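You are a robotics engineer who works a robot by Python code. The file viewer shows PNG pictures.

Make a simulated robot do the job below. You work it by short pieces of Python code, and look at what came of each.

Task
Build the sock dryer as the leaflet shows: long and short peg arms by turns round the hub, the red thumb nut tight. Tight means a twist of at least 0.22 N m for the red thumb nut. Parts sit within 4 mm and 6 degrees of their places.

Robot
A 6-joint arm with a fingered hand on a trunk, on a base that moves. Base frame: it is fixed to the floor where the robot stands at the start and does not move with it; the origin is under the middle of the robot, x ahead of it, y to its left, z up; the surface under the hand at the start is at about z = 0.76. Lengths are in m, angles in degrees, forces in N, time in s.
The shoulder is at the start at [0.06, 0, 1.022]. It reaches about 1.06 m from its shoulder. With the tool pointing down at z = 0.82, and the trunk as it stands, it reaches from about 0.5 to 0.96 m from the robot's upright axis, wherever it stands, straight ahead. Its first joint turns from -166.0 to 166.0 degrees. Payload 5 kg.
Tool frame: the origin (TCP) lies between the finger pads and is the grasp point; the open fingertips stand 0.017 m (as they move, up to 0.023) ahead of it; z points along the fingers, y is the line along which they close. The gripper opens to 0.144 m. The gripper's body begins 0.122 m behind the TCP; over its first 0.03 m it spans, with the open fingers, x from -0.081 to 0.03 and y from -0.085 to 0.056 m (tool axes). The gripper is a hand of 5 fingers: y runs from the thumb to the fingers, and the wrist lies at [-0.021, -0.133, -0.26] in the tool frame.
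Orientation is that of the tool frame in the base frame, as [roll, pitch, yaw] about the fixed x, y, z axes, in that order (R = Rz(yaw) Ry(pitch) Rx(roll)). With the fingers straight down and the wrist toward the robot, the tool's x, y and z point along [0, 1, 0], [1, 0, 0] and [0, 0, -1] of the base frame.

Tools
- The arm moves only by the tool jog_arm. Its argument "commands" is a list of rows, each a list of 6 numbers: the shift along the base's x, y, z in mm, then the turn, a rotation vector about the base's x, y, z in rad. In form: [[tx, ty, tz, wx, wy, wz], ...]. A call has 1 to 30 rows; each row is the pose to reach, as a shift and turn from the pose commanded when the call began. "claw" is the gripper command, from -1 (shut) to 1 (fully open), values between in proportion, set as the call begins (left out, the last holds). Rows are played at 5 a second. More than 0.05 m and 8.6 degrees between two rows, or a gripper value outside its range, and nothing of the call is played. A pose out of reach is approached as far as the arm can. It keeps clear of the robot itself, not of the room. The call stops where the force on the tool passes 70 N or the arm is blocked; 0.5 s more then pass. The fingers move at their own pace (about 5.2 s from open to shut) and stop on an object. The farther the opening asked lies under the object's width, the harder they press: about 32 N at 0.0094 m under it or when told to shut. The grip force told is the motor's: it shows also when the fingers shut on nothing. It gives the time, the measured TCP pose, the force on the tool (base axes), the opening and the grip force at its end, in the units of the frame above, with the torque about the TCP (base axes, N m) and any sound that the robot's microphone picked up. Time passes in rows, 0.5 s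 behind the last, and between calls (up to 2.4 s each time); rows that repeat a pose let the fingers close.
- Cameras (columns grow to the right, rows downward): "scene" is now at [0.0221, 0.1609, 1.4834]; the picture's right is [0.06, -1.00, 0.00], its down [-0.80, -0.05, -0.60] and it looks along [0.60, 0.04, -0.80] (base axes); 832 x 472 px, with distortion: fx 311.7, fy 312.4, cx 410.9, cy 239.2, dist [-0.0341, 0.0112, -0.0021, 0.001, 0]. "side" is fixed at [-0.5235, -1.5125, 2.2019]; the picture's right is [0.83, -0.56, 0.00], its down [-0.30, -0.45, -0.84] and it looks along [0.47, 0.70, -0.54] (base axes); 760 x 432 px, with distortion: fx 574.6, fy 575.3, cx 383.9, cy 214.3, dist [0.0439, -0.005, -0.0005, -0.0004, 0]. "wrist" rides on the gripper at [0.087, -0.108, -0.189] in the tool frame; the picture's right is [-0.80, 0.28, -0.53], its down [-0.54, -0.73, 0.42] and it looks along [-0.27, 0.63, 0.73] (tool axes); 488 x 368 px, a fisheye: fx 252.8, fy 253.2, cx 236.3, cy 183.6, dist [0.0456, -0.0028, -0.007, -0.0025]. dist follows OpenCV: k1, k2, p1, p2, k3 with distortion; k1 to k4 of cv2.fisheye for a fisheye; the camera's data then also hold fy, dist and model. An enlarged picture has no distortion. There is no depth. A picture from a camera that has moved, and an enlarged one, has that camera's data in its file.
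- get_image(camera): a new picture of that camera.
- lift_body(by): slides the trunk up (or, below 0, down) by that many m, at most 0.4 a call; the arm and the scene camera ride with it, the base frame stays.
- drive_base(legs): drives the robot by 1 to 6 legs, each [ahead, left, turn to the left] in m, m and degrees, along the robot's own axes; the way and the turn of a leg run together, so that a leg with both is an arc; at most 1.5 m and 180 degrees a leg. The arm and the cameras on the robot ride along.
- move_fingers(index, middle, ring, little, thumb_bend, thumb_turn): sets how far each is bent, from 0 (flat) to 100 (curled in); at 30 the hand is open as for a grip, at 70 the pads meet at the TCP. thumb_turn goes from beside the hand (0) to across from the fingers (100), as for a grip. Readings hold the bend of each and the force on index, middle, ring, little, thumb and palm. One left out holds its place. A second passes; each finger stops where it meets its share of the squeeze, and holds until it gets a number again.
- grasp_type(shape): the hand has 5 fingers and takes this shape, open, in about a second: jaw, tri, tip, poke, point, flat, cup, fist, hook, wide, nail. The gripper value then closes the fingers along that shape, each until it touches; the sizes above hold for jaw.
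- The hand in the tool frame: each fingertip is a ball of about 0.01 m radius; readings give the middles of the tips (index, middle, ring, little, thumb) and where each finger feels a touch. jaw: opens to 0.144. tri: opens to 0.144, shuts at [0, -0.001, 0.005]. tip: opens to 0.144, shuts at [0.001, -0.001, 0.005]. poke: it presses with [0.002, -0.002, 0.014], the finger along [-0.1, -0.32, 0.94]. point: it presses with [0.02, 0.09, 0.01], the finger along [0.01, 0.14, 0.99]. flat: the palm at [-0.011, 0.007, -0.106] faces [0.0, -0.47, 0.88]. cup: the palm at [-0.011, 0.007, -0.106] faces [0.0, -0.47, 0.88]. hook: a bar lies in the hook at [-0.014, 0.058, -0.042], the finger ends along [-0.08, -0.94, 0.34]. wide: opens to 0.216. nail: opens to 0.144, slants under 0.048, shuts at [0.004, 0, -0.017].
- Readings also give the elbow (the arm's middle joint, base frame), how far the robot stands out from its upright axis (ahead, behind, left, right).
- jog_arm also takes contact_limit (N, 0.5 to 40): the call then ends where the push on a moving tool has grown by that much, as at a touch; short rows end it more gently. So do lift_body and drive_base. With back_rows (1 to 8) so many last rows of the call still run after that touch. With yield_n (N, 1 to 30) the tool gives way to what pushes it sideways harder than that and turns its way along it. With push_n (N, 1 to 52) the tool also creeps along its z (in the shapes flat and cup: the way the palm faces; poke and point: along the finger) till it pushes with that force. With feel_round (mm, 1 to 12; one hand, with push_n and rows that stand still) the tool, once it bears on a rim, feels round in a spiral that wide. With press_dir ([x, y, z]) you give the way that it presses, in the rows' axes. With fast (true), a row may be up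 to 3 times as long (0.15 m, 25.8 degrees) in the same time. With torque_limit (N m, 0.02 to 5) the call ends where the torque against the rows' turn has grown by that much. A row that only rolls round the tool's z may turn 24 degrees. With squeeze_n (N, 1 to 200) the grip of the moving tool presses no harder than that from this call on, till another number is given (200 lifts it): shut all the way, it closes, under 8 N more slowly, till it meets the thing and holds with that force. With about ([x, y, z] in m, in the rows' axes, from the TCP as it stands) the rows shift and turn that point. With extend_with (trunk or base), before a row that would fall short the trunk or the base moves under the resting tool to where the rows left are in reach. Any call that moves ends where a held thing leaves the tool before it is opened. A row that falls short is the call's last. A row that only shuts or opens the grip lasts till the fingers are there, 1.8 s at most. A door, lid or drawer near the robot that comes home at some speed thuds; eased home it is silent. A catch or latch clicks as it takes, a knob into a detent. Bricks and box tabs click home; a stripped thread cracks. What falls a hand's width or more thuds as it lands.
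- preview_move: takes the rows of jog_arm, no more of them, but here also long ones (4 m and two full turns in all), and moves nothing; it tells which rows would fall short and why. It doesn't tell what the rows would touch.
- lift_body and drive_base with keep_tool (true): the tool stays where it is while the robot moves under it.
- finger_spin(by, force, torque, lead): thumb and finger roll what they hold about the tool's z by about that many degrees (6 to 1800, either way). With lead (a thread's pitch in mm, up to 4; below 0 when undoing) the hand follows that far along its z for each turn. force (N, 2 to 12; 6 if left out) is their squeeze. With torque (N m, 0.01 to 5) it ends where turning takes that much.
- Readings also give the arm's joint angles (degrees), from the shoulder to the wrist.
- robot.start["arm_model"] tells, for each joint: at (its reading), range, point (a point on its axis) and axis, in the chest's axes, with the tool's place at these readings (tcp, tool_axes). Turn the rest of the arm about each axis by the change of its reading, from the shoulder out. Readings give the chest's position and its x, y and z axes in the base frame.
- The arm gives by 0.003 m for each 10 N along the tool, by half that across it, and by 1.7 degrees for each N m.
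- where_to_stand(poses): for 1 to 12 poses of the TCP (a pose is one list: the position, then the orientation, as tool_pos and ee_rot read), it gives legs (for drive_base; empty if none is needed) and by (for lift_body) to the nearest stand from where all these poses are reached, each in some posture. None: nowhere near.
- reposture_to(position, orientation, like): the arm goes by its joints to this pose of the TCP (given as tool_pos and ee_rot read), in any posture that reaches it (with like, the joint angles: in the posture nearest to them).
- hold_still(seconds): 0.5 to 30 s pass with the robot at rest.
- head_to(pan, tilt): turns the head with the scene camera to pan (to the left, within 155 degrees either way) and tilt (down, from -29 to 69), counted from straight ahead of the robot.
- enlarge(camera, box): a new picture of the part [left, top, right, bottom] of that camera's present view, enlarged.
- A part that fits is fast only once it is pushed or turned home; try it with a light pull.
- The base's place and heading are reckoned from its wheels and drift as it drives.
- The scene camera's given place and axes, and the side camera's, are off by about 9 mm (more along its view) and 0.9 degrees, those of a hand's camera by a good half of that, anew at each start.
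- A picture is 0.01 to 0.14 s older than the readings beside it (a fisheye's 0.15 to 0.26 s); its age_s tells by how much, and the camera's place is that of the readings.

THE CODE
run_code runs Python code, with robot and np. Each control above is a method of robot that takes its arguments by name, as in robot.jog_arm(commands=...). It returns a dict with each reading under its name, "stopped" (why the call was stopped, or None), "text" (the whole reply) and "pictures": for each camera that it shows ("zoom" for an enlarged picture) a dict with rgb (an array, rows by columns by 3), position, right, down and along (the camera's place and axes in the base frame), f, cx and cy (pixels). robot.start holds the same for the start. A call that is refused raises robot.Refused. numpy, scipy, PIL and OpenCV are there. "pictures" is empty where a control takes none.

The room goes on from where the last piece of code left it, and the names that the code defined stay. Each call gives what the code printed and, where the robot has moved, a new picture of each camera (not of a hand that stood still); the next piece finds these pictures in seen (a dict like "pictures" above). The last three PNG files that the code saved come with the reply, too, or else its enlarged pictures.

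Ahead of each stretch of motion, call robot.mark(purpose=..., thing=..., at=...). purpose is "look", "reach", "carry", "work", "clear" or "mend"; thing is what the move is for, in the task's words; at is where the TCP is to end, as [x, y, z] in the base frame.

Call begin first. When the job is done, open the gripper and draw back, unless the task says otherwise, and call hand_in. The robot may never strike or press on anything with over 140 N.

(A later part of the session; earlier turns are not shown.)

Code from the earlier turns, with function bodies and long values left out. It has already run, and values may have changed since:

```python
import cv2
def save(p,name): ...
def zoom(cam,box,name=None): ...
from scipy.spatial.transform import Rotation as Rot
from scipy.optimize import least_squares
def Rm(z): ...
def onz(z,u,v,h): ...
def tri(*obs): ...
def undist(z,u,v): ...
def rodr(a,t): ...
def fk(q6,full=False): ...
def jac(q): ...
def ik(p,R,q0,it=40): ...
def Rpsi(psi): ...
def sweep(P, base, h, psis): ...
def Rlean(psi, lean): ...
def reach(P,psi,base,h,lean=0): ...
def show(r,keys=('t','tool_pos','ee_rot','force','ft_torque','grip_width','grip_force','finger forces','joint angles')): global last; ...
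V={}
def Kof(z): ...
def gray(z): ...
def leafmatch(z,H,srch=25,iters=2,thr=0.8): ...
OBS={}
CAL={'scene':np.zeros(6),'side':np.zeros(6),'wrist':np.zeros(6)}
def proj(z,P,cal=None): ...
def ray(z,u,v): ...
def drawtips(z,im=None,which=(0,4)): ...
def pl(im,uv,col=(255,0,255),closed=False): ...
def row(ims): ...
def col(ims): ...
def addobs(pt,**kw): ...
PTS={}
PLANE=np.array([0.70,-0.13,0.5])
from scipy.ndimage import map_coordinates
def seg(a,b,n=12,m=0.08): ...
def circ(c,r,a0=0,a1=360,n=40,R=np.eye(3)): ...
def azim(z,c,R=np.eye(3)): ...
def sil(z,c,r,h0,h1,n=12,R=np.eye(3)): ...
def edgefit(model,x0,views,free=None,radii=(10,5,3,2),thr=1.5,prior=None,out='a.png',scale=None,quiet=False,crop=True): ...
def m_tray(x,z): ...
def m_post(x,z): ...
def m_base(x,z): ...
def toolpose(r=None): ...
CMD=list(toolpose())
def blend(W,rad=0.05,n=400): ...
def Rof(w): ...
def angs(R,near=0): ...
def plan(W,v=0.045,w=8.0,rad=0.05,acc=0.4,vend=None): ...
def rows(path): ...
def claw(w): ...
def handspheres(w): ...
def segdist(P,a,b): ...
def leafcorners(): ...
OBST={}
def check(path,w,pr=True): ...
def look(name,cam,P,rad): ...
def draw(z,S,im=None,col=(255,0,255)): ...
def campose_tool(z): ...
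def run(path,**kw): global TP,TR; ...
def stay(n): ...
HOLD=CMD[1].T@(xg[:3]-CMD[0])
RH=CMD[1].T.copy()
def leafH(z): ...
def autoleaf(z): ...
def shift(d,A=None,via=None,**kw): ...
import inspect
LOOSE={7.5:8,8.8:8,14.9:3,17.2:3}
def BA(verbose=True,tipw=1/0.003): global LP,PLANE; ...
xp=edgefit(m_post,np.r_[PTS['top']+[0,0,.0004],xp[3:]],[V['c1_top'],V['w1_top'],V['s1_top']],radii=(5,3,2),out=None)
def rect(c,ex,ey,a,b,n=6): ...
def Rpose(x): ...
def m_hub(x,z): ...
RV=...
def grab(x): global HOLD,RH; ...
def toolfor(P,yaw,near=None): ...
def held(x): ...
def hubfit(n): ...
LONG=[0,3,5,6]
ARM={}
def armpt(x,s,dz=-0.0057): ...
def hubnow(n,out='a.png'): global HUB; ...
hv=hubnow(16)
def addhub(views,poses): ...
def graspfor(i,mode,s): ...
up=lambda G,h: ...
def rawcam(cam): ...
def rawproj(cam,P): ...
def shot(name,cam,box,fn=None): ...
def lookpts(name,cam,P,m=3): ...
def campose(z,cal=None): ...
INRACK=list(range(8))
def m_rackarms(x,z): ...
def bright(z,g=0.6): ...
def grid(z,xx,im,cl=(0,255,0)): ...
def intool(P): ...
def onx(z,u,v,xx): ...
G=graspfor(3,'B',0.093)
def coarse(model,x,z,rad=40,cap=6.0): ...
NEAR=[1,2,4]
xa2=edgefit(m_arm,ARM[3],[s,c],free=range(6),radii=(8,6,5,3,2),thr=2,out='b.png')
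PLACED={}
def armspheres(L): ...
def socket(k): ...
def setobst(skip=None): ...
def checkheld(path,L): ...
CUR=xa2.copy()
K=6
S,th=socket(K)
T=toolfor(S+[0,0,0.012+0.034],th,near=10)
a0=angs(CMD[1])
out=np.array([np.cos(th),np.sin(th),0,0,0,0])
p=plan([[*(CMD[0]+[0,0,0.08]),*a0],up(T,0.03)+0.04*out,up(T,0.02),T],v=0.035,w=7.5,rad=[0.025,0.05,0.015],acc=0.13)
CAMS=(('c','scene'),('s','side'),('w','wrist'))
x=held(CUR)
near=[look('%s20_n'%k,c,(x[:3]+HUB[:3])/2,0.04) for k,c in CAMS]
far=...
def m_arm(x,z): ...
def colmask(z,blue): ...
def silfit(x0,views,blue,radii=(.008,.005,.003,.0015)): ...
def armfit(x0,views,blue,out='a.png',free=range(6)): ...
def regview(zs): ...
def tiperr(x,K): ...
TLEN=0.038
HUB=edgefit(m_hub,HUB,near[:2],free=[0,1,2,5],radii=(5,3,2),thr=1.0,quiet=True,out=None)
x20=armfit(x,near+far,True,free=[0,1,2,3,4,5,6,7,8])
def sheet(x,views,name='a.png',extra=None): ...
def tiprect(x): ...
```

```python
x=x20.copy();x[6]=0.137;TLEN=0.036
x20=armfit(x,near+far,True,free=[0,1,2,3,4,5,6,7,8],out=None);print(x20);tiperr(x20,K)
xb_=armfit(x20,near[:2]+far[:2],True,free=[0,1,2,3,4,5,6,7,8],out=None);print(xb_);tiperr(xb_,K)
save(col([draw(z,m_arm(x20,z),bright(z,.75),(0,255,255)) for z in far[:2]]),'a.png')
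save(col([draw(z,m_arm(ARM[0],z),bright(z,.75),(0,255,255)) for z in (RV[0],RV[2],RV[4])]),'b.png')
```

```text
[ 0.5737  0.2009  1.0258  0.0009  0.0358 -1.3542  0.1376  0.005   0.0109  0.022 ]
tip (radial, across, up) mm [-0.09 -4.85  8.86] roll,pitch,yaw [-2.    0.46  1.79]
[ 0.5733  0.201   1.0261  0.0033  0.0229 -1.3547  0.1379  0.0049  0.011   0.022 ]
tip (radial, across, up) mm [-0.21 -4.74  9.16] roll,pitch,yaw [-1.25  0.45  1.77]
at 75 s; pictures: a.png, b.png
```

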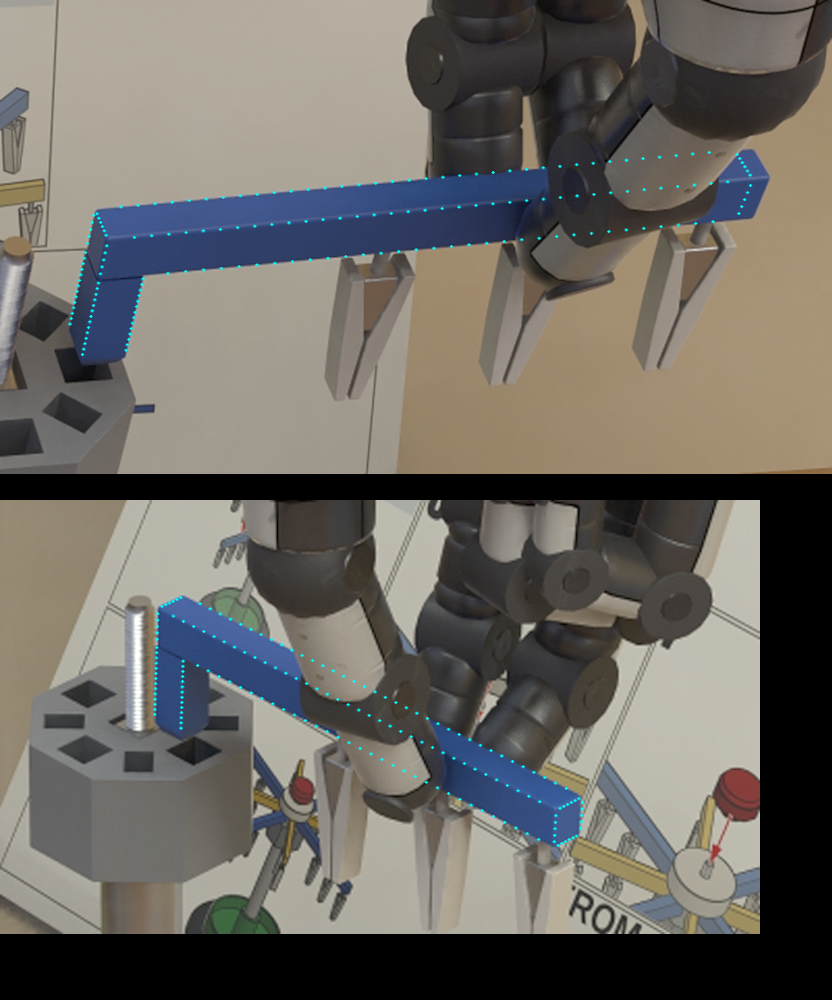

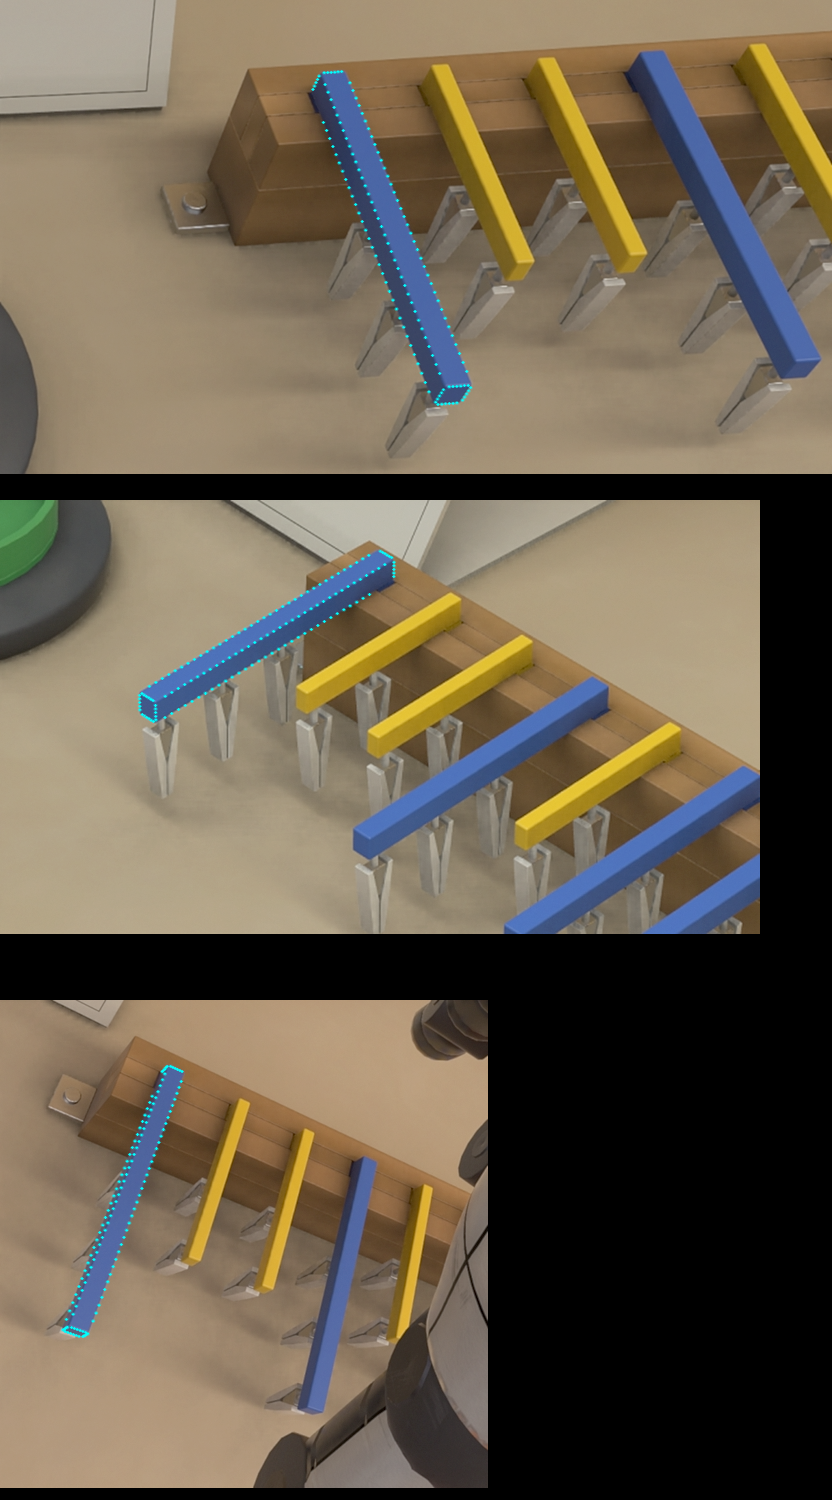

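```python
def m_arm(x,z):
    c=x[:3];R=Rpose(x);L,w,h,tl=x[6:10];a=0.0049;o=R.T@(campose(z)[0]-c);E=[]
    f=dict(top=True,bot=False,l=o[1]>w,r=o[1]<-w,out=o[0]>L,inn=o[0]<-a,to=o[0]>a)
    def add(p,q,n,f1,f2,inw,vis=True):
        s=seg(c+R@p,c+R@q,n,0.17 if n<14 else 0.04);E.append(np.c_[s,np.full(n,(f[f1] or f[f2]) and vis),np.full(n,f[f1]!=f[f2]),np.tile(R@inw,(n,1))])
    for s,k in ((1,'l'),(-1,'r')):
        add([-a,s*w,0],[L,s*w,0],36,'top',k,[0,-s,-1]);add([a,s*w,-h],[L,s*w,-h],32,k,'bot',[0,-s,1])
        add([L,s*w,0],[L,s*w,-h],12,'out',k,[-1,-s,0]);add([-a,s*w,0],[-a,s*w,-h],8,'inn',k,[1,-s,0])
        if tl>0:
            add([-a,s*w,-h],[-a,s*w,-h-tl],14,'inn',k,[1,-s,0]);add([a,s*w,-h],[a,s*w,-h-tl],14,k,'to',[-1,-s,0],f[k] or f['to'])
    add([L,-w,0],[L,w,0],12,'top','out',[-1,0,-1]);add([-a,-w,0],[-a,w,0],8,'top','inn',[1,0,-1]);add([L,-w,-h],[L,w,-h],12,'out','bot',[-1,0,1])
    return np.vstack(E)
def silfit(x0,views,blue,radii=(.008,.006,.004,.003,.002,.0012)):
    x=np.array(x0,float);free=list(range(6));ms=[cv2.GaussianBlur(colmask(z,blue).astype(np.float32),(0,0),1.2) for z in views]
    for rm in radii:
        M=[]
        for z,m in zip(views,ms):
            S=m_arm(x,z);p=proj(z,S[:,:3]);t=proj(z,S[:,:3]+1e-4*S[:,3:6])-p;t/=np.linalg.norm(t,axis=1)[:,None]+1e-12;n=np.c_[-t[:,1],t[:,0]]
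            n*=np.sign(((proj(z,S[:,:3]+1e-3*S[:,8:11])-p)*n).sum(1))[:,None];sc=z['f']/np.linalg.norm(x[:3]-campose(z)[0]);rad=max(4,rm*sc);s=np.arange(-rad,rad,0.5)
            smp=lambda q:map_coordinates(m,[q[...,1],q[...,0]],order=1,mode='nearest')
            q=p[:,None]+s[None,:,None]*n[:,None];g=smp(q+1.5*n[:,None])-smp(q-1.5*n[:,None]);gt=np.abs(smp(q+1.5*t[:,None])-smp(q-1.5*t[:,None]))
            k=np.argmax((g-2*gt)*np.exp(-0.1*(s/rad)**2),1);i=np.arange(len(k))
            ok=(g[i,k]-2*gt[i,k]>0.4)&(S[:,6]>0)&(S[:,7]>0)&(p.min(1)>0)&(p[:,0]<m.shape[1])&(p[:,1]<m.shape[0]);M.append((z,ok,q[i,k],n,sc))
        def res(y):
            xx=x.copy();xx[free]=y
            return np.concatenate([(((proj(z,m_arm(xx,z)[:,:3])-e)*n).sum(1))[ok]/sc*1000 for z,ok,e,n,sc in M]+[(y-np.array(x0)[:6])/np.array([.01]*3+[.08]*3)])
        x[free]=least_squares(res,x[free],loss='soft_l1' if rm>.0025 else 'cauchy',f_scale=0.5,x_scale='jac').x
    return x
x=held(CUR);x[6:10]=[.1398,.00495,.0111,.022]
x20=armfit(x,near+far,True,out=None);print(x20);tiperr(x20,K)
xb_=armfit(x,near[:2]+far[:2],True,out=None);print(xb_);tiperr(xb_,K)
def sheet(x,near,far,name='a.png'):
    f=lambda z:draw(z,m_arm(x,z),bright(z,.75),(0,255,255));ims=[]
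    for z,zf in zip(near,far):
        im=f(z)
        if im.shape[1]>490: c=int(np.clip(proj(z,x[:3])[0],245,im.shape[1]-245));im=im[:,c-245:c+245]
        ims.append(row([im,f(zf)]))
    save(col(ims),name)
sheet(x20,near,far)
```

```text
[ 0.5736  0.201   1.026  -0.0101  0.0263 -1.3703  0.1398  0.005   0.0111  0.022 ]
tip (radial, across, up) mm [ 0.28 -4.67  9.03] roll,pitch,yaw [-1.59 -0.28  0.87]
[ 0.5733  0.201   1.0262 -0.0088  0.0195 -1.3702  0.1398  0.005   0.0111  0.022 ]
tip (radial, across, up) mm [ 0.16 -4.69  9.19] roll,pitch,yaw [-1.19 -0.28  0.87]
at 75 s; pictures: a.png
```

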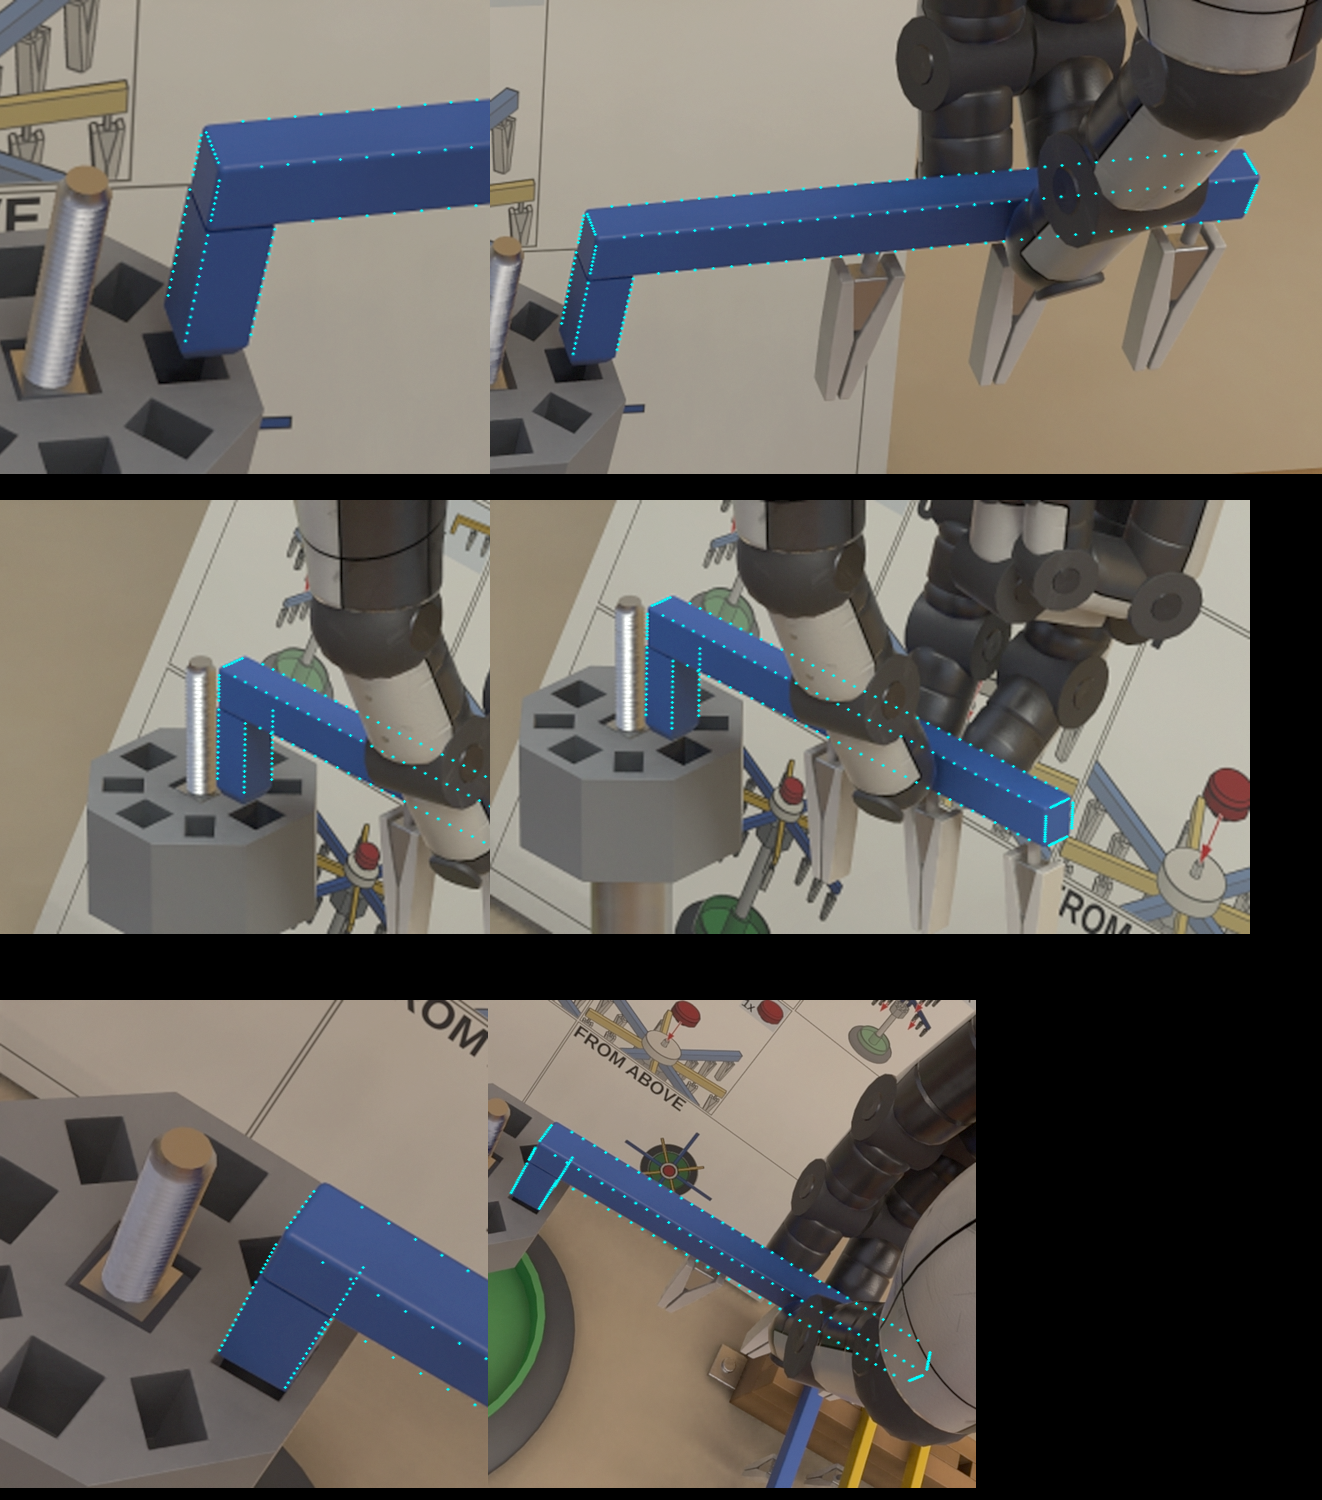

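```python
_ma=m_arm
def m_arm(x,z):
    c=x[:3];R=Rpose(x);L,w,h,tl=x[6:10];a=0.0049;o=R.T@(campose(z)[0]-c);E=[]
    f=dict(top=True,bot=False,l=o[1]>w,r=o[1]<-w,out=o[0]>L,inn=o[0]<-a,to=o[0]>a+0.05)
    def add(p,q,n,f1,f2,inw,vis=True):
        s=seg(c+R@p,c+R@q,n,0.17 if n<14 else 0.04);E.append(np.c_[s,np.full(n,(f[f1] or f[f2]) and vis),np.full(n,f[f1]!=f[f2]),np.tile(R@inw,(n,1))])
    for s,k in ((1,'l'),(-1,'r')):
        add([-a,s*w,0],[L,s*w,0],36,'top',k,[0,-s,-1]);add([a,s*w,-h],[L,s*w,-h],32,k,'bot',[0,-s,1])
        add([L,s*w,0],[L,s*w,-h],12,'out',k,[-1,-s,0]);add([-a,s*w,0],[-a,s*w,-h],8,'inn',k,[1,-s,0])
        if tl>0:
            add([-a,s*w,-h],[-a,s*w,-h-tl],14,'inn',k,[1,-s,0]);add([a,s*w,-h],[a,s*w,-h-tl],14,k,'to',[-1,-s,0],f[k] or f['to'])
    add([L,-w,0],[L,w,0],12,'top','out',[-1,0,-1]);add([-a,-w,0],[-a,w,0],8,'top','inn',[1,0,-1]);add([L,-w,-h],[L,w,-h],12,'out','bot',[-1,0,1])
    return np.vstack(E)
NS=[20]
def measure(use='csw',hub=True,x0=None):
    global HUB,CUR,near,far
    NS[0]+=1;n=NS[0];x=held(CUR) if x0 is None else np.array(x0);blue=x[6]>.1
    near=[look('%s%d_n'%(k,n),c,(x[:3]+HUB[:3])/2,0.045) for k,c in CAMS]
    far=[lookpts('%s%d_f'%(k,n),c,[armpt(x,-.01,.01),armpt(x,-.01,-.04),armpt(x,x[6]+.008,.01),armpt(x,x[6]+.008,-.02)]) for k,c in CAMS]
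    sel=[i for i,(k,c) in enumerate(CAMS) if k in use]
    if hub:
        HUB=edgefit(m_hub,HUB,[near[i] for i in sel if i<2],free=[0,1,5],radii=(6,4,3,2),thr=1.0,quiet=True,out=None,prior=[.0003]*3+[.01]*12);print('hub',HUB[:3],np.degrees(HUB[5]).round(2))
    regview([near[2],far[2]])
    y=armfit(x,[near[i] for i in sel]+[far[i] for i in sel],blue,out=None)
    print('predicted',end=' ');tiperr(x,K);print('seen     ',end=' ');e=tiperr(y,K);sheet(y,near,far);CUR=y;grab(CUR);return e
def aimtip(h,dr=0,da=0,pitch=0):
    S,th=socket(K);Rs=rodr([0,0,1],th);R=Rs@rodr([0,1,0],np.radians(pitch));P=S+Rs@[dr,da,h]+R[:,2]*TLEN;Rt=R@RH.T
    return np.r_[P-Rt@HOLD,angs(Rt,angs(CMD[1])[0])]
CUR=xb_.copy();grab(CUR)
p=plan([aimtip(0.006),aimtip(0.0025)],v=0.004,w=1,rad=0.002);r=run(p+p[-1:])
e=measure('cs')
```

```text
stopped: None | t 76.3 | tool_pos [0.5939, 0.108, 1.0204] | force [0.5, 0.7, 0.0] | ft_torque [0.02, -0.02, 0.01] | grip_width 0.0064 | grip_force 16.2 | finger forces [7.8, 7.2, 0.1, 0.0, 15.0, 0.0] | joint angles [13.8, -8.2, 0.0, 117.9, 15.4, 42.6, -50.8]
   > touch: [[0.0129, 0.0045, 0.0051], [-0.012, 0.0048, 0.0054], -, -, [-0.0007, -0.0049, 0.0045]]
   > joints allow a turn about the tool's z of: [10.0, -100.0]
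   pose [0.595  0.1105 1.0187] [ 9.77  1.02 -2.22] miss mm [0.6 0.1 0.2] tips [[0.0124, 0.0127, 0.0055], [-0.0005, -0.0134, 0.0046]]
hub [0.5734 0.2219 0.981 ] 10.6
wrist offset [ 0.5 -1.8  2. ]
predicted tip (radial, across, up) mm [0.04 0.29 2.6 ] roll,pitch,yaw [-0.02 -0.05  0.2 ]
seen      tip (radial, across, up) mm [-0.09  0.08  2.58] roll,pitch,yaw [ 0.28 -0.15  0.  ]
at 76 s; pictures: scene, wrist, side, a.png
```

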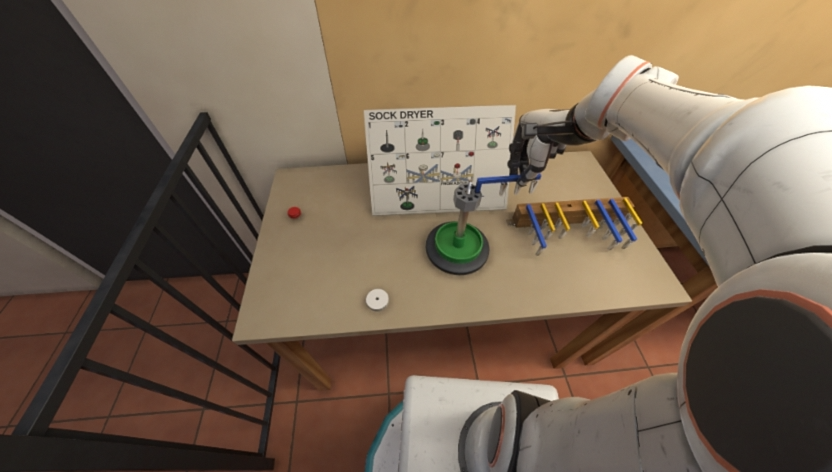

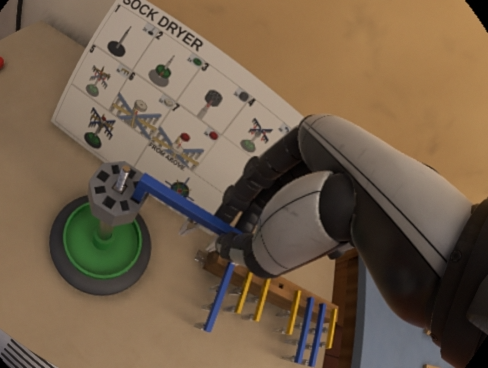

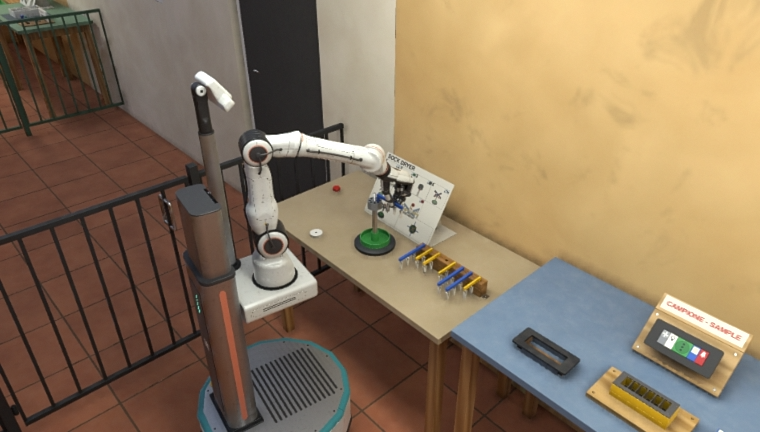

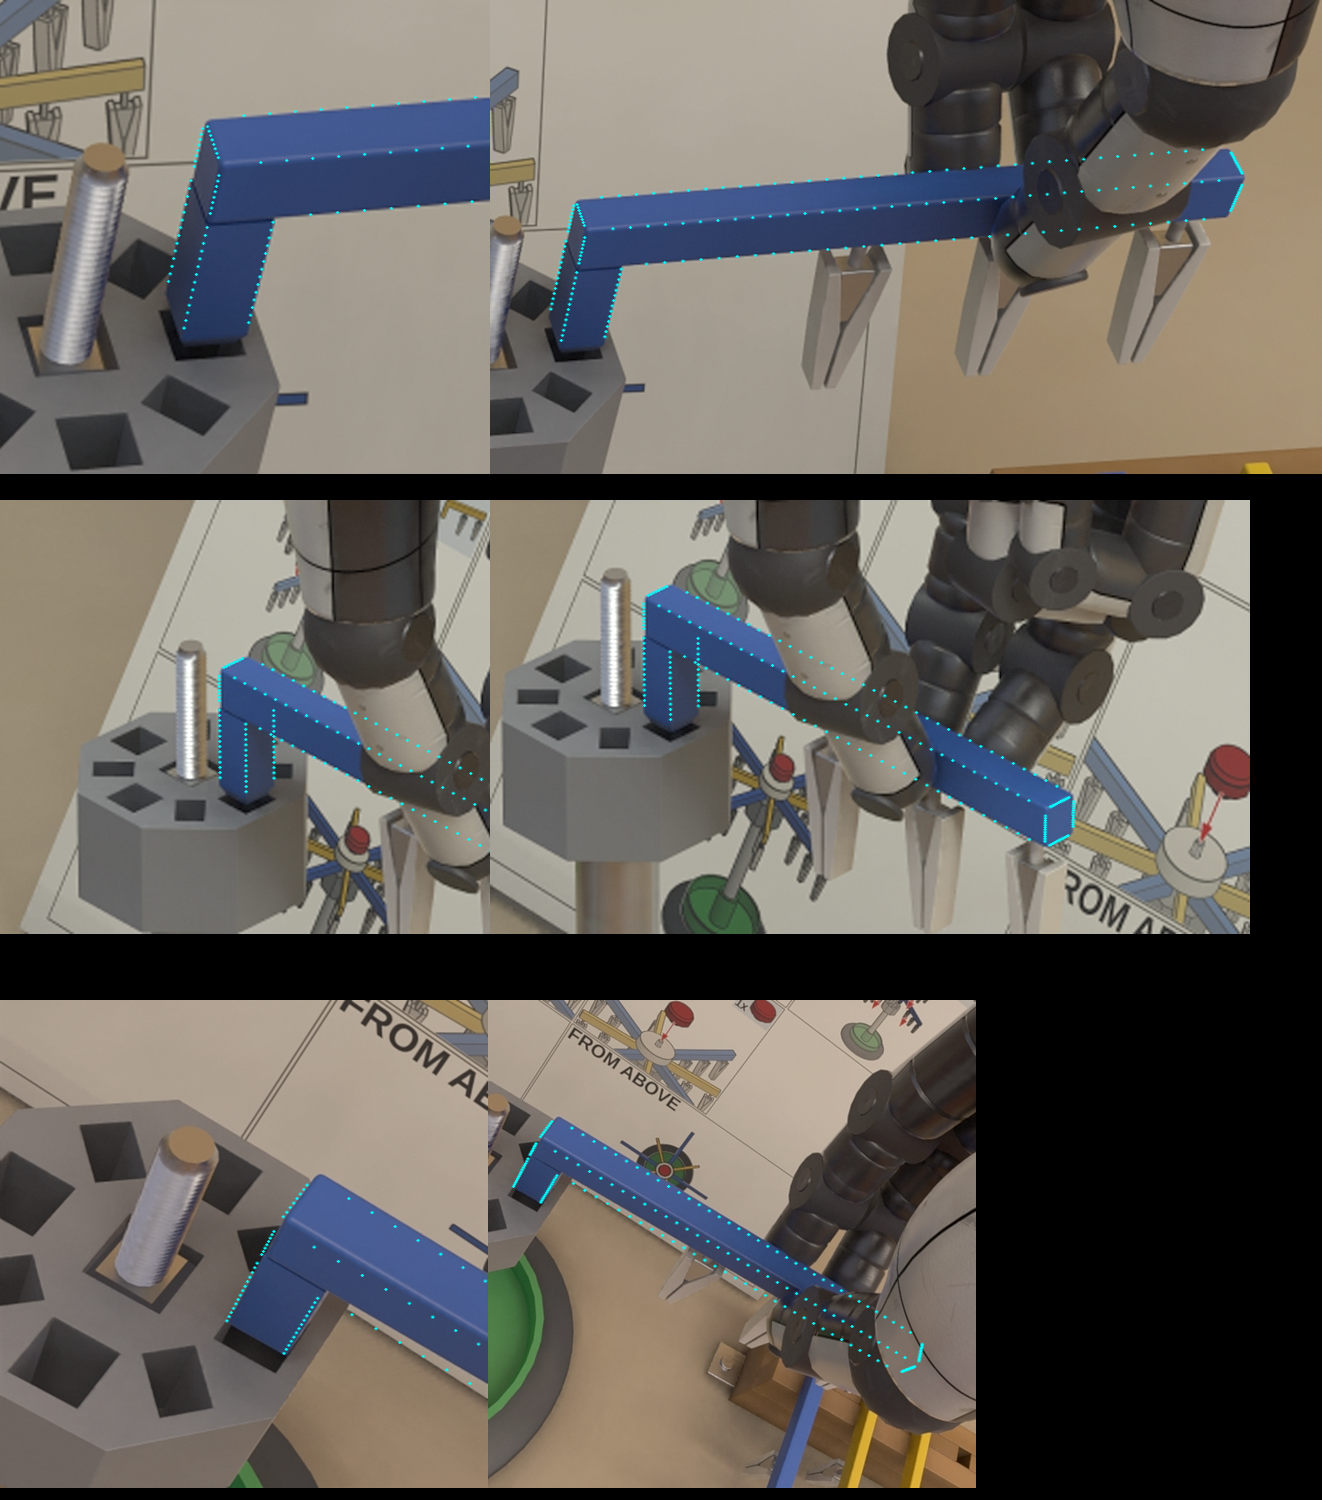

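```python
z=shot('w21_leaf','wrist',[50,2,300,215]);autoleaf(z);W21=(near[2],far[2],CUR.copy(),near[:2],far[:2])
r=run(plan([aimtip(-0.0245)],v=0.004),contact_limit=4)
e=measure('cs')
```

```text
w21_leaf matches 59 rms 0.056
stopped: None | t 78.3 | tool_pos [0.5951, 0.1082, 0.9942] | force [0.1, 0.2, 0.1] | ft_torque [-0.04, -0.01, -0.03] | grip_width 0.0064 | grip_force 16.2 | finger forces [7.6, 7.2, 0.1, 0.1, 14.9, 0.1] | joint angles [13.8, -6.9, 0.0, 120.5, 19.1, 38.5, -52.8]
   > touch: [[0.0138, 0.0039, 0.0049], [-0.0124, 0.0053, 0.0048], -, -, [0.0009, -0.0042, 0.0044]]
   > joints allow a turn about the tool's z of: [0.0, -100.0]
   pose [0.595  0.1102 0.9919] [ 9.68  1.02 -2.22] miss mm [-0.1 -0.1  0.5] tips [[0.0124, 0.0127, 0.0055], [-0.0005, -0.0134, 0.0046]]
hub [0.5735 0.2219 0.981 ] 10.57
wrist offset [ 0.5 -1.3  2.3]
predicted tip (radial, across, up) mm [  0.21   0.08 -24.22] roll,pitch,yaw [ 0.28 -0.16 -0.05]
seen      tip (radial, across, up) mm [  0.15  -0.01 -23.87] roll,pitch,yaw [-0.19  0.02  0.26]
at 78 s; pictures: scene, wrist, side, a.png
```

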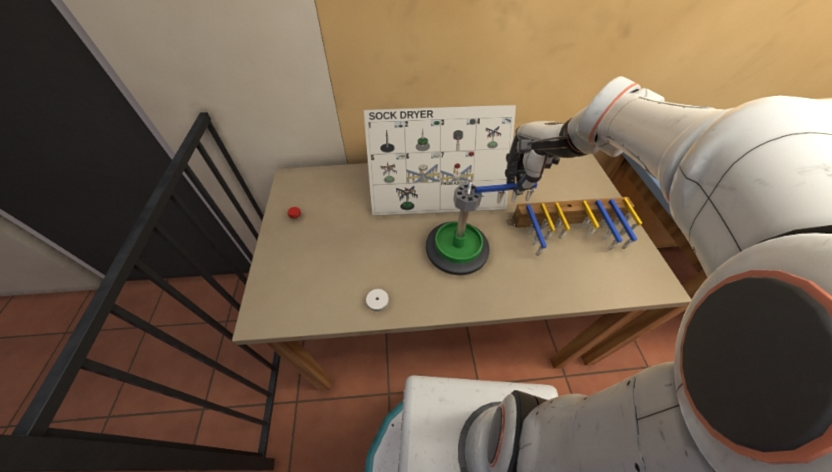

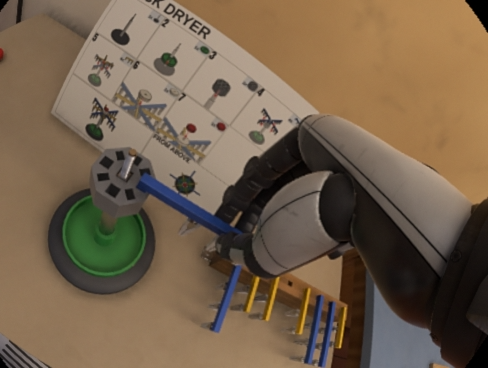

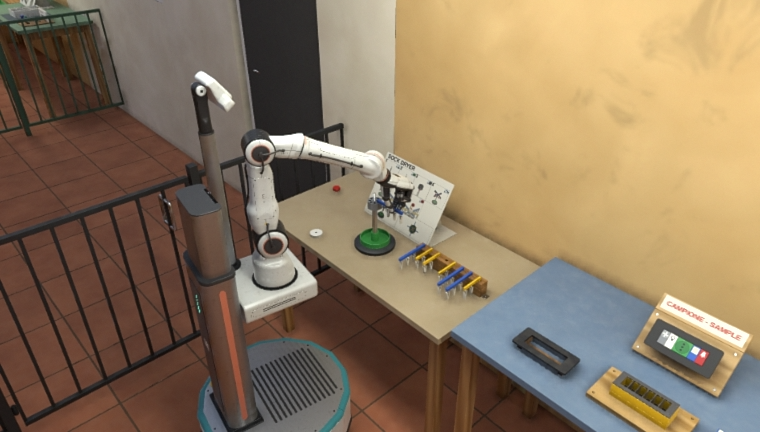

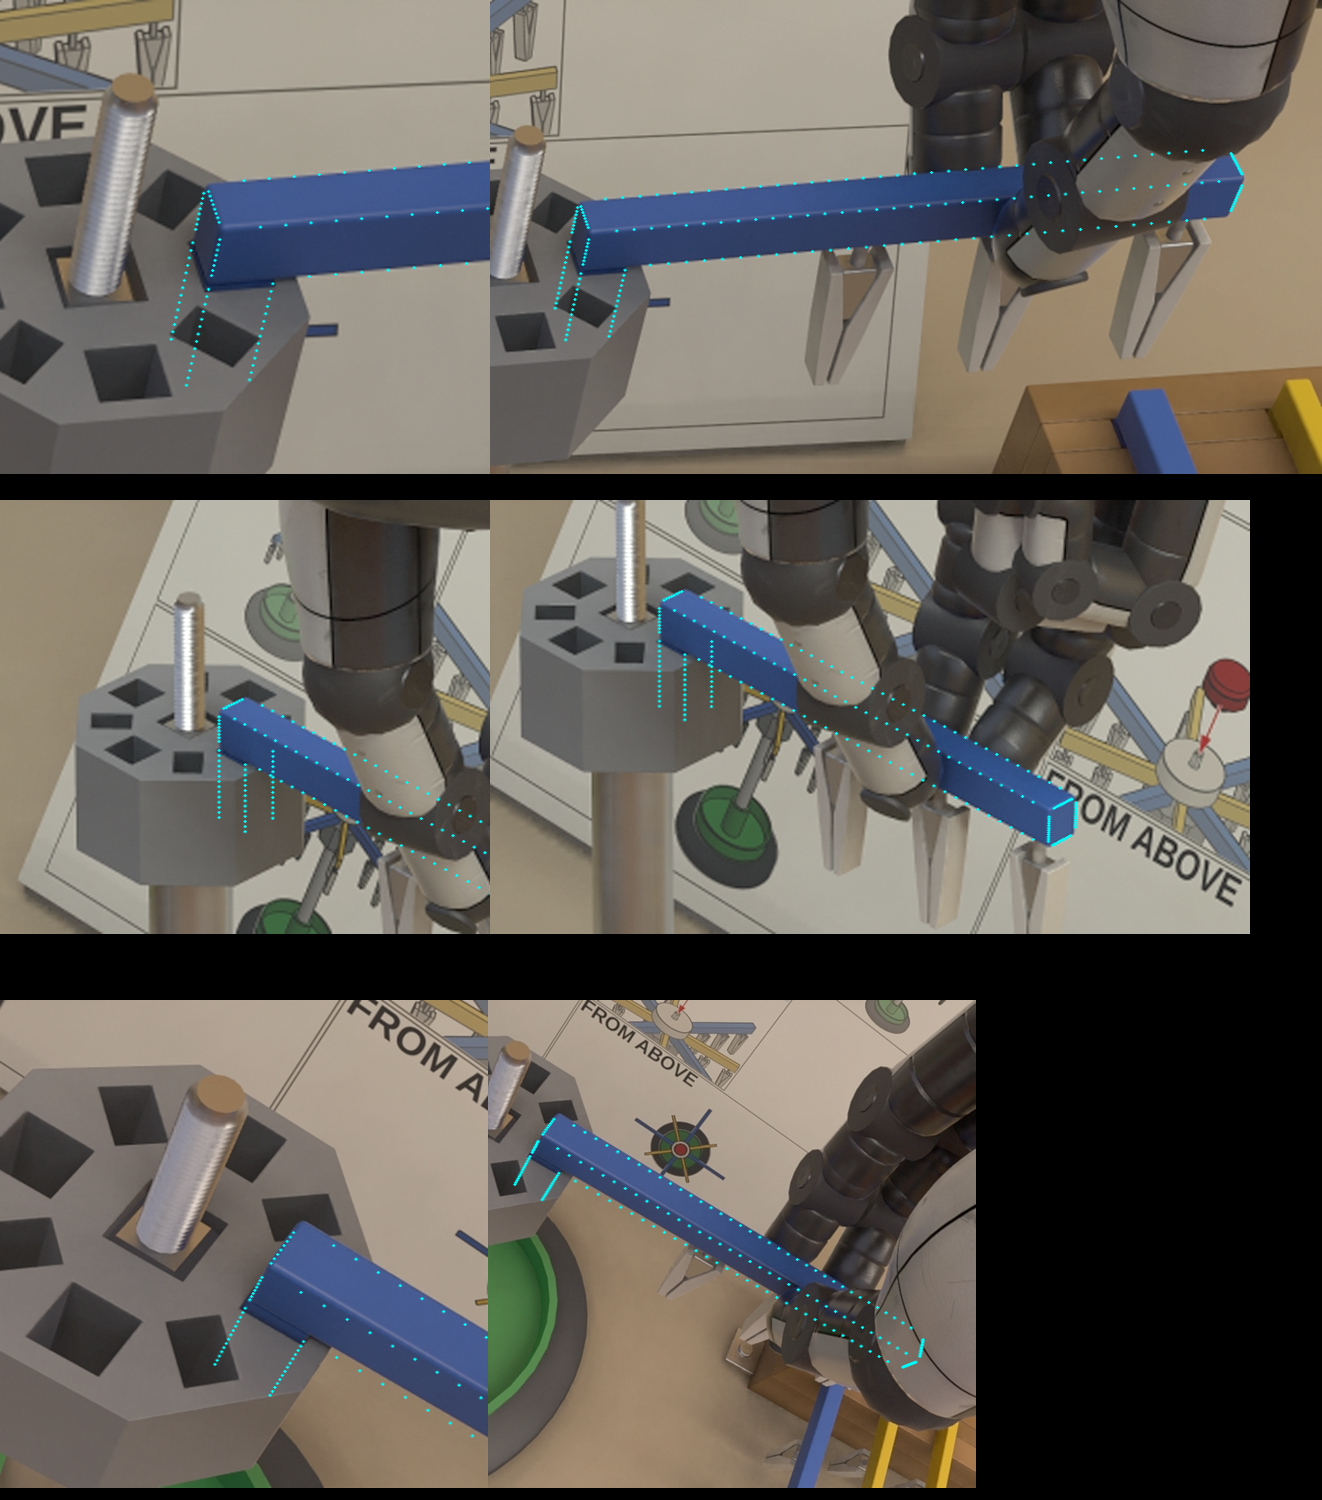

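```python
print('bar in tool',intool(armpt(CUR,0.093)))
wn,wf,xc,nr,fr=W21;wn['off']=0;wf['off']=0
xw=armfit(xc,[wn,wf],True,out='a.png');print(xw[:6]-xc[:6])
for j,(s_,dz) in enumerate([(0,0),(0,-0.03),(0.04,-0.005),(0.075,-.005)]):
    addobs('tra%d'%j,**{v['name']:proj(v,armpt(xx,s_,dz)) for v,xx in ((wf,xw),(fr[0],xc),(fr[1],xc))})
xh_=HUB.copy();xh_[:3]+=coarse(m_hub,HUB,wn);xh_=edgefit(m_hub,xh_,[wn],free=range(6),radii=(6,5,3,2),out='b.png');print(xh_[:3]-HUB[:3],np.degrees(xh_[3:6]))
addhub([wn],[xh_])
CAL0={k:v.copy() for k,v in CAL.items()};PTS0={k:v.copy() for k,v in PTS.items()};PLANE0=PLANE.copy()
for t in (wn['t'],V['w16_hub']['t'],2.6,25.1): LOOSE[t]=2
BA()
```

```text
bar in tool [ 0.     -0.0003  0.0045]
[-0.0046  0.0002  0.0059  0.0399 -0.1167  0.0108]
fit [ 0.5728  0.2237  0.9791 -0.001   0.0004  0.1855  0.0295  0.032   0.0064  0.0205  0.0054  0.0054  0.0205  0.0054  0.0039] n [222] med 0.17 sd*1e3 [0.11 0.05 0.22 2.39 2.27 0.84]
[-0.0007  0.0018 -0.0019] [-0.0559  0.0238 10.6279]
w1_leaf 59 0.05; s1_leaf 28 0.1; c1_top 1 0.49; w1_top 1 0.53; s1_top 1 0.34; c1_cap 1 1.1; s1_cap 1 0.71; c1_nut 1 0.29; s1_nut 1 0.48; c1_tray 5 0.19; s1_tray 5 0.16; c1_rack 2 0.4; w1_rack 1 0.38; s1_rack 2 0.6; s2_leaf 60 0.05; w2_tray 5 0.11; w2_fl 1 0.03; c1_fl 1 0.14; w3_tray 5 0.15; w6_leaf 27 0.07; w6_cap 1 0.78; w6_nut 1 2.84; w6_tFL 1 0.25; w6_rackBL 1 0.15; c6_tray 5 0.29; s6_tray 5 0.26; w6_tray 5 0.49; w7_leaf 34 0.03; w8_leaf 50 0.06; w8_cap 1 0.28; w8_nut 1 0.53; c1_stand 1 0.31; w1_stand 1 0.3; s1_stand 1 0.3; w13_leaf 51 0.05; w15_leaf 48 0.06; w16_leaf 60 0.06; c16_hub 4 0.29; s16_hub 4 0.45; w16_hub 4 0.16; w17_rackBL 1 0.12; w17_rackBR 1 0.24; w21_leaf 59 0.06; w21_f 4 4.54; c21_f 4 0.73; s21_f 4 0.62; w21_n 4 0.5; c1_hand 4 [ 2.1 -3.6]; c1_hand 0 [3.3 0.1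]; w1_hand 4 [ 2.2 -2.7]; w1_hand 0 [-0.1  2.2]; s1_hand 4 [ 1.9 -0.3]; w2_tray 0 [ 0.5 -0.5]; c2_tray 0 [-1.7  0.3]; c2_tray 4 [-0.1 -1.6]; extra [array([ 0.2, -0.3]), array([0.3]), array([ 1.4, -0.5])]

scene [-4.7 -7.7  2.5] [ 0.22 -0.38 -0.47] sd [1.  1.1 1. ] [0.06 0.07 0.06]
side [-4.1  2.8  2. ] [ 0.41 -0.23 -0.4 ] sd [2.9 2.6 3.3] [0.06 0.07 0.06]
wrist [  1.3   3.2 -11.1] [ 0.25 -0.07 -0.61] sd [0.5 0.7 0.6] [0.06 0.07 0.06]
base [0.5736 0.2232 0.7739] [0.6 0.5 1.1]
cap [0.3943 0.4269 0.772 ] [0.6 0.6 1. ]
nut [0.6634 0.7225 0.7799] [1.  1.  1.1]
rackBL [0.7025 0.0505 0.8197] [0.6 0.6 1. ]
rackBR [ 0.7578 -0.2888  0.8196] [0.9 1.  1. ]
tFL [0.2647 0.7596 0.757 ] [0.9 1.1 1.2]
top [0.5735 0.2233 1.0169] [0.6 0.4 0.8]
plane [ 0.7007 -0.136   0.5825] {2.6: [-0.62, 0.11, -0.57, 0.52, -1.13, -0.89], 7.5: [1.3, 1.28, -0.01, -0.62, 0.85, -0.6], 8.8: [0.28, -1.47, -2.57, 0.66, -0.15, -0.39], 14.9: [0.04, 0.76, 0.19, -0.24, 1.47, 1.88], 17.2: [-0.18, 1.05, -0.41, -1.13, -0.35, -0.61], 25.1: [-0.52, -0.42, 0.77, -0.13, -0.75, 0.34], 42.8: [0.71, 0.29, -1.03, -0.38, 0.23, -0.11], 47.7: [-0.21, 0.41, 0.51, -0.61, 0.1, -1.91], 52.5: [0.1, -1.39, 0.36, 0.49, 0.09, 0.45], 67.1: [0.05, 0.06, 1.08, -0.44, 0.37, 0.39], 76.3: [1.23, -0.14, -0.81, 0.64, 0.78, 0.73]}
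at 78 s; pictures: a.png, b.png
```

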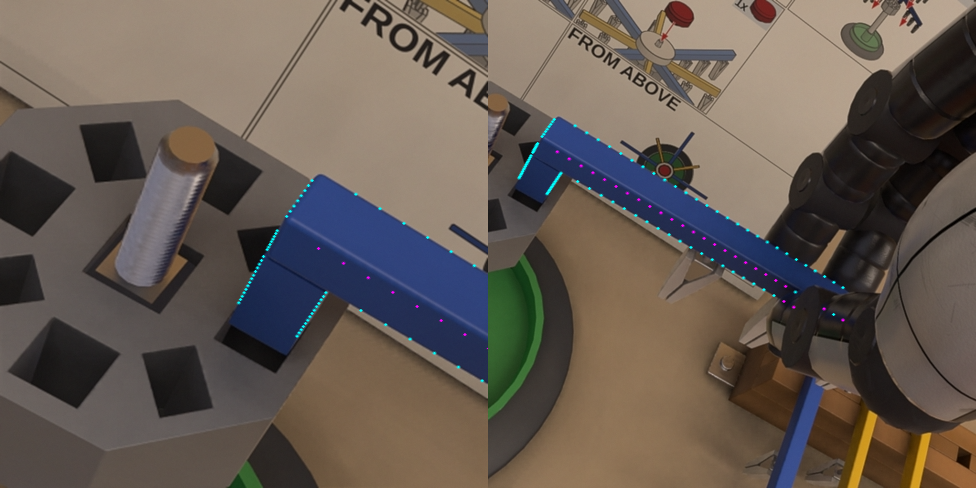

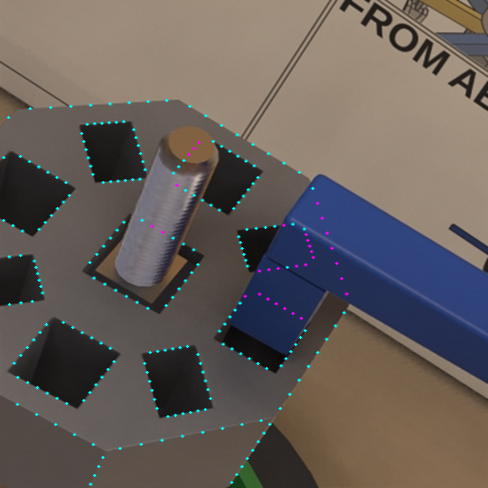

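```python
for o in OBS.values():
    for k in [k for k in o if k.startswith('tra') and k!='tray']: del o[k]
BA(verbose=False);sh_=PTS['top']-PTS0['top'];print(sh_)
xp[:3]+=sh_;xp=edgefit(m_post,xp,[V['c1_top'],V['s1_top']],free=[0,1,2,3],radii=(5,3,2),out=None,quiet=True)
HUB[:3]+=sh_;HUB=edgefit(m_hub,HUB,hv,free=[0,1,2,5],radii=(6,4,3,2),thr=1.0,quiet=True,out=None);print(xp[:3],HUB[:3])
CUR[:3]+=sh_;CUR=armfit(CUR,near[:2]+far[:2],True,out=None);tiperr(CUR,K);print('bar in tool',intool(armpt(CUR,0.093)),'RH',Rot.from_matrix(CMD[1].T@Rpose(CUR)).as_euler('xyz',degrees=True))
sr=PTS['rackBL']-PTS0['rackBL']
for i in INRACK:
    ARM[i][:3]+=sr;ARM[i][6:10]=[.1398,.00495,.0111,0] if i in LONG else [.0898,.00345,.0111,0]
    ARM[i]=edgefit(m_arm,ARM[i],RV[:4],free=[0,1,2,4,5],radii=(4,3,2),out=None,quiet=True);print(i,ARM[i][:3],np.degrees(ARM[i][3:6]).round(2))
def droop(x):
    x=x.copy();t=np.radians(2.2)*np.array([-np.sin(x[5]),np.cos(x[5])]);x[3:5]=t;x[9]=0;return x
PLACED[K]=droop(CUR);setobst()
MID=np.array([0,-0.0003,0.0048])
def toRack(i,mode,s,go=False,extra=None):
    global G,IDX,SG
    IDX=i;SG=s;setobst();G=graspfor(i,mode,s);a0=angs(CMD[1])
    W=[[*(CMD[0]+[0,0,0.055]),*a0]]+(extra or [])+[[G[0],G[1],1.0,G[3]*0.85+a0[0]*0.15,G[4],0],up(G,0.07),up(G,0.02)]
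    p=plan(W,v=0.04,w=7.5,rad=[0.025]+[0.08]*len(extra or [])+[0.09,0.03],acc=0.16);check(p,0.02);return p
p=toRack(6,'B',0.093)
```

```text
[ 0.0004  0.0012 -0.001 ]
[0.5737 0.2234 1.0172] [0.5739 0.2231 0.9801]
tip (radial, across, up) mm [  0.15  -0.   -23.88] roll,pitch,yaw [-0.16  0.03  0.27]
bar in tool [0.0011 0.0002 0.0055] RH [177.5949   0.9461 178.8269]
0 [0.6862 0.0233 0.8324] [  0.    -2.3  189.21]
1 [ 0.693  -0.0183  0.8325] [  0.    -2.29 189.18]
2 [ 0.6997 -0.0598  0.8326] [  0.    -2.34 189.25]
4 [ 0.7131 -0.1429  0.8326] [  0.    -2.29 189.23]
5 [ 0.7198 -0.1844  0.8327] [  0.    -2.29 189.22]
6 [ 0.7266 -0.226   0.8327] [  0.    -2.3  189.23]
7 [ 0.7334 -0.2675  0.8327] [  0.    -2.31 189.19]
rows 20 clear {'table': (73, 19, 12), 'hub': (72, 0, 0), 'r4': (51, 19, 0), 'r5': (14, 19, 0), 'r6': (12, 19, 12), 'r7': (13, 19, 12), 'p6': (7, 0, 12), 'pp6': (24, 0, 0)} q end [ 28.  30.  95. -59.  46.  75.] max dq [ 2.   4.   3.7  6.3  2.9 10.2] err 0.0 min sv 0.072
at 78 s; pictures: none, as the robot has not moved
```

```python
def release(thing):
    robot.mark(purpose='clear',thing=thing,at=(CMD[0]+[0,0,0.055]).tolist());return run(stay(1),claw=claw(0.020))
def rackoffset(out='a.png'):
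    global NEAR
    NEAR=[i for i in INRACK if abs(i-IDX)<=2];NS[0]+=1
    z=look('w%d_rack'%NS[0],'wrist',armpt(ARM[IDX],0.045),0.075);d=edgefit(m_rackarms,coarse(m_rackarms,np.zeros(3),z,rad=25),[z],radii=(6,5,3,2),thr=3,out=out,quiet=True,prior=[.0005]*3);print('rack seen off by mm',(d*1000).round(1));return d
r=release('long peg arm');p=toRack(6,'B',0.093)
robot.mark(purpose='reach',thing='long peg arm',at=G[:3].tolist());r=run(p+p[-1:])
d=rackoffset();hv=hubnow(NS[0],out='b.png')
```

```text
stopped: None | t 79.8 | tool_pos [0.5948, 0.1082, 0.9941] | force [0.2, 0.5, 0.3] | ft_torque [-0.01, 0.01, 0.05] | grip_width 0.0198 | grip_force 0.0 | finger forces [0.0, 0.0, 0.0, 0.0, 0.0, 0.0] | joint angles [13.8, -6.9, 0.0, 120.5, 19.1, 38.5, -52.8]
   > mean force: [0.09, 0.05, -0.09]
   > joints allow a turn about the tool's z of: [0.0, -100.0]
   pose [0.5947 0.1101 0.9917] [ 9.66  1.01 -2.23] miss mm [-0.3 -0.1 -0.2] tips [[0.0128, 0.0205, 0.0056], [-0.0004, -0.021, 0.0028]]
rows 20 clear {'table': (73, 19, 12), 'hub': (72, 0, 0), 'r4': (51, 19, 0), 'r5': (14, 19, 0), 'r6': (12, 19, 12), 'r7': (13, 19, 12), 'p6': (7, 0, 12), 'pp6': (24, 0, 0)} q end [ 28.  30.  95. -59.  46.  75.] max dq [ 2.   4.   3.7  6.3  2.9 10.2] err 0.0 min sv 0.072
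stopped: None | t 84.2 | tool_pos [0.6361, -0.243, 0.8505] | force [0.1, 0.0, -0.2] | ft_torque [0.0, 0.02, 0.0] | grip_width 0.0198 | grip_force 0.1 | finger forces [0.1, 0.0, 0.0, 0.0, 0.1, 0.0] | joint angles [28.2, 29.3, 0.0, 95.2, -57.7, 45.3, 74.1]
   > joints allow a turn about the tool's z of: [90.0, -30.0]
   pose [ 0.6366 -0.2411  0.849 ] [-80.78   2.75   0.37] miss mm [1.7 0.1 0.9] tips [[0.0128, 0.0205, 0.0056], [-0.0004, -0.021, 0.0028]]
rack seen off by mm [ 1.   1.3 -1.1]
hub [0.5738 0.2229 0.9804] [ 1.61 -0.09  9.36]
at 84 s; pictures: scene, wrist, side, a.png, b.png
```

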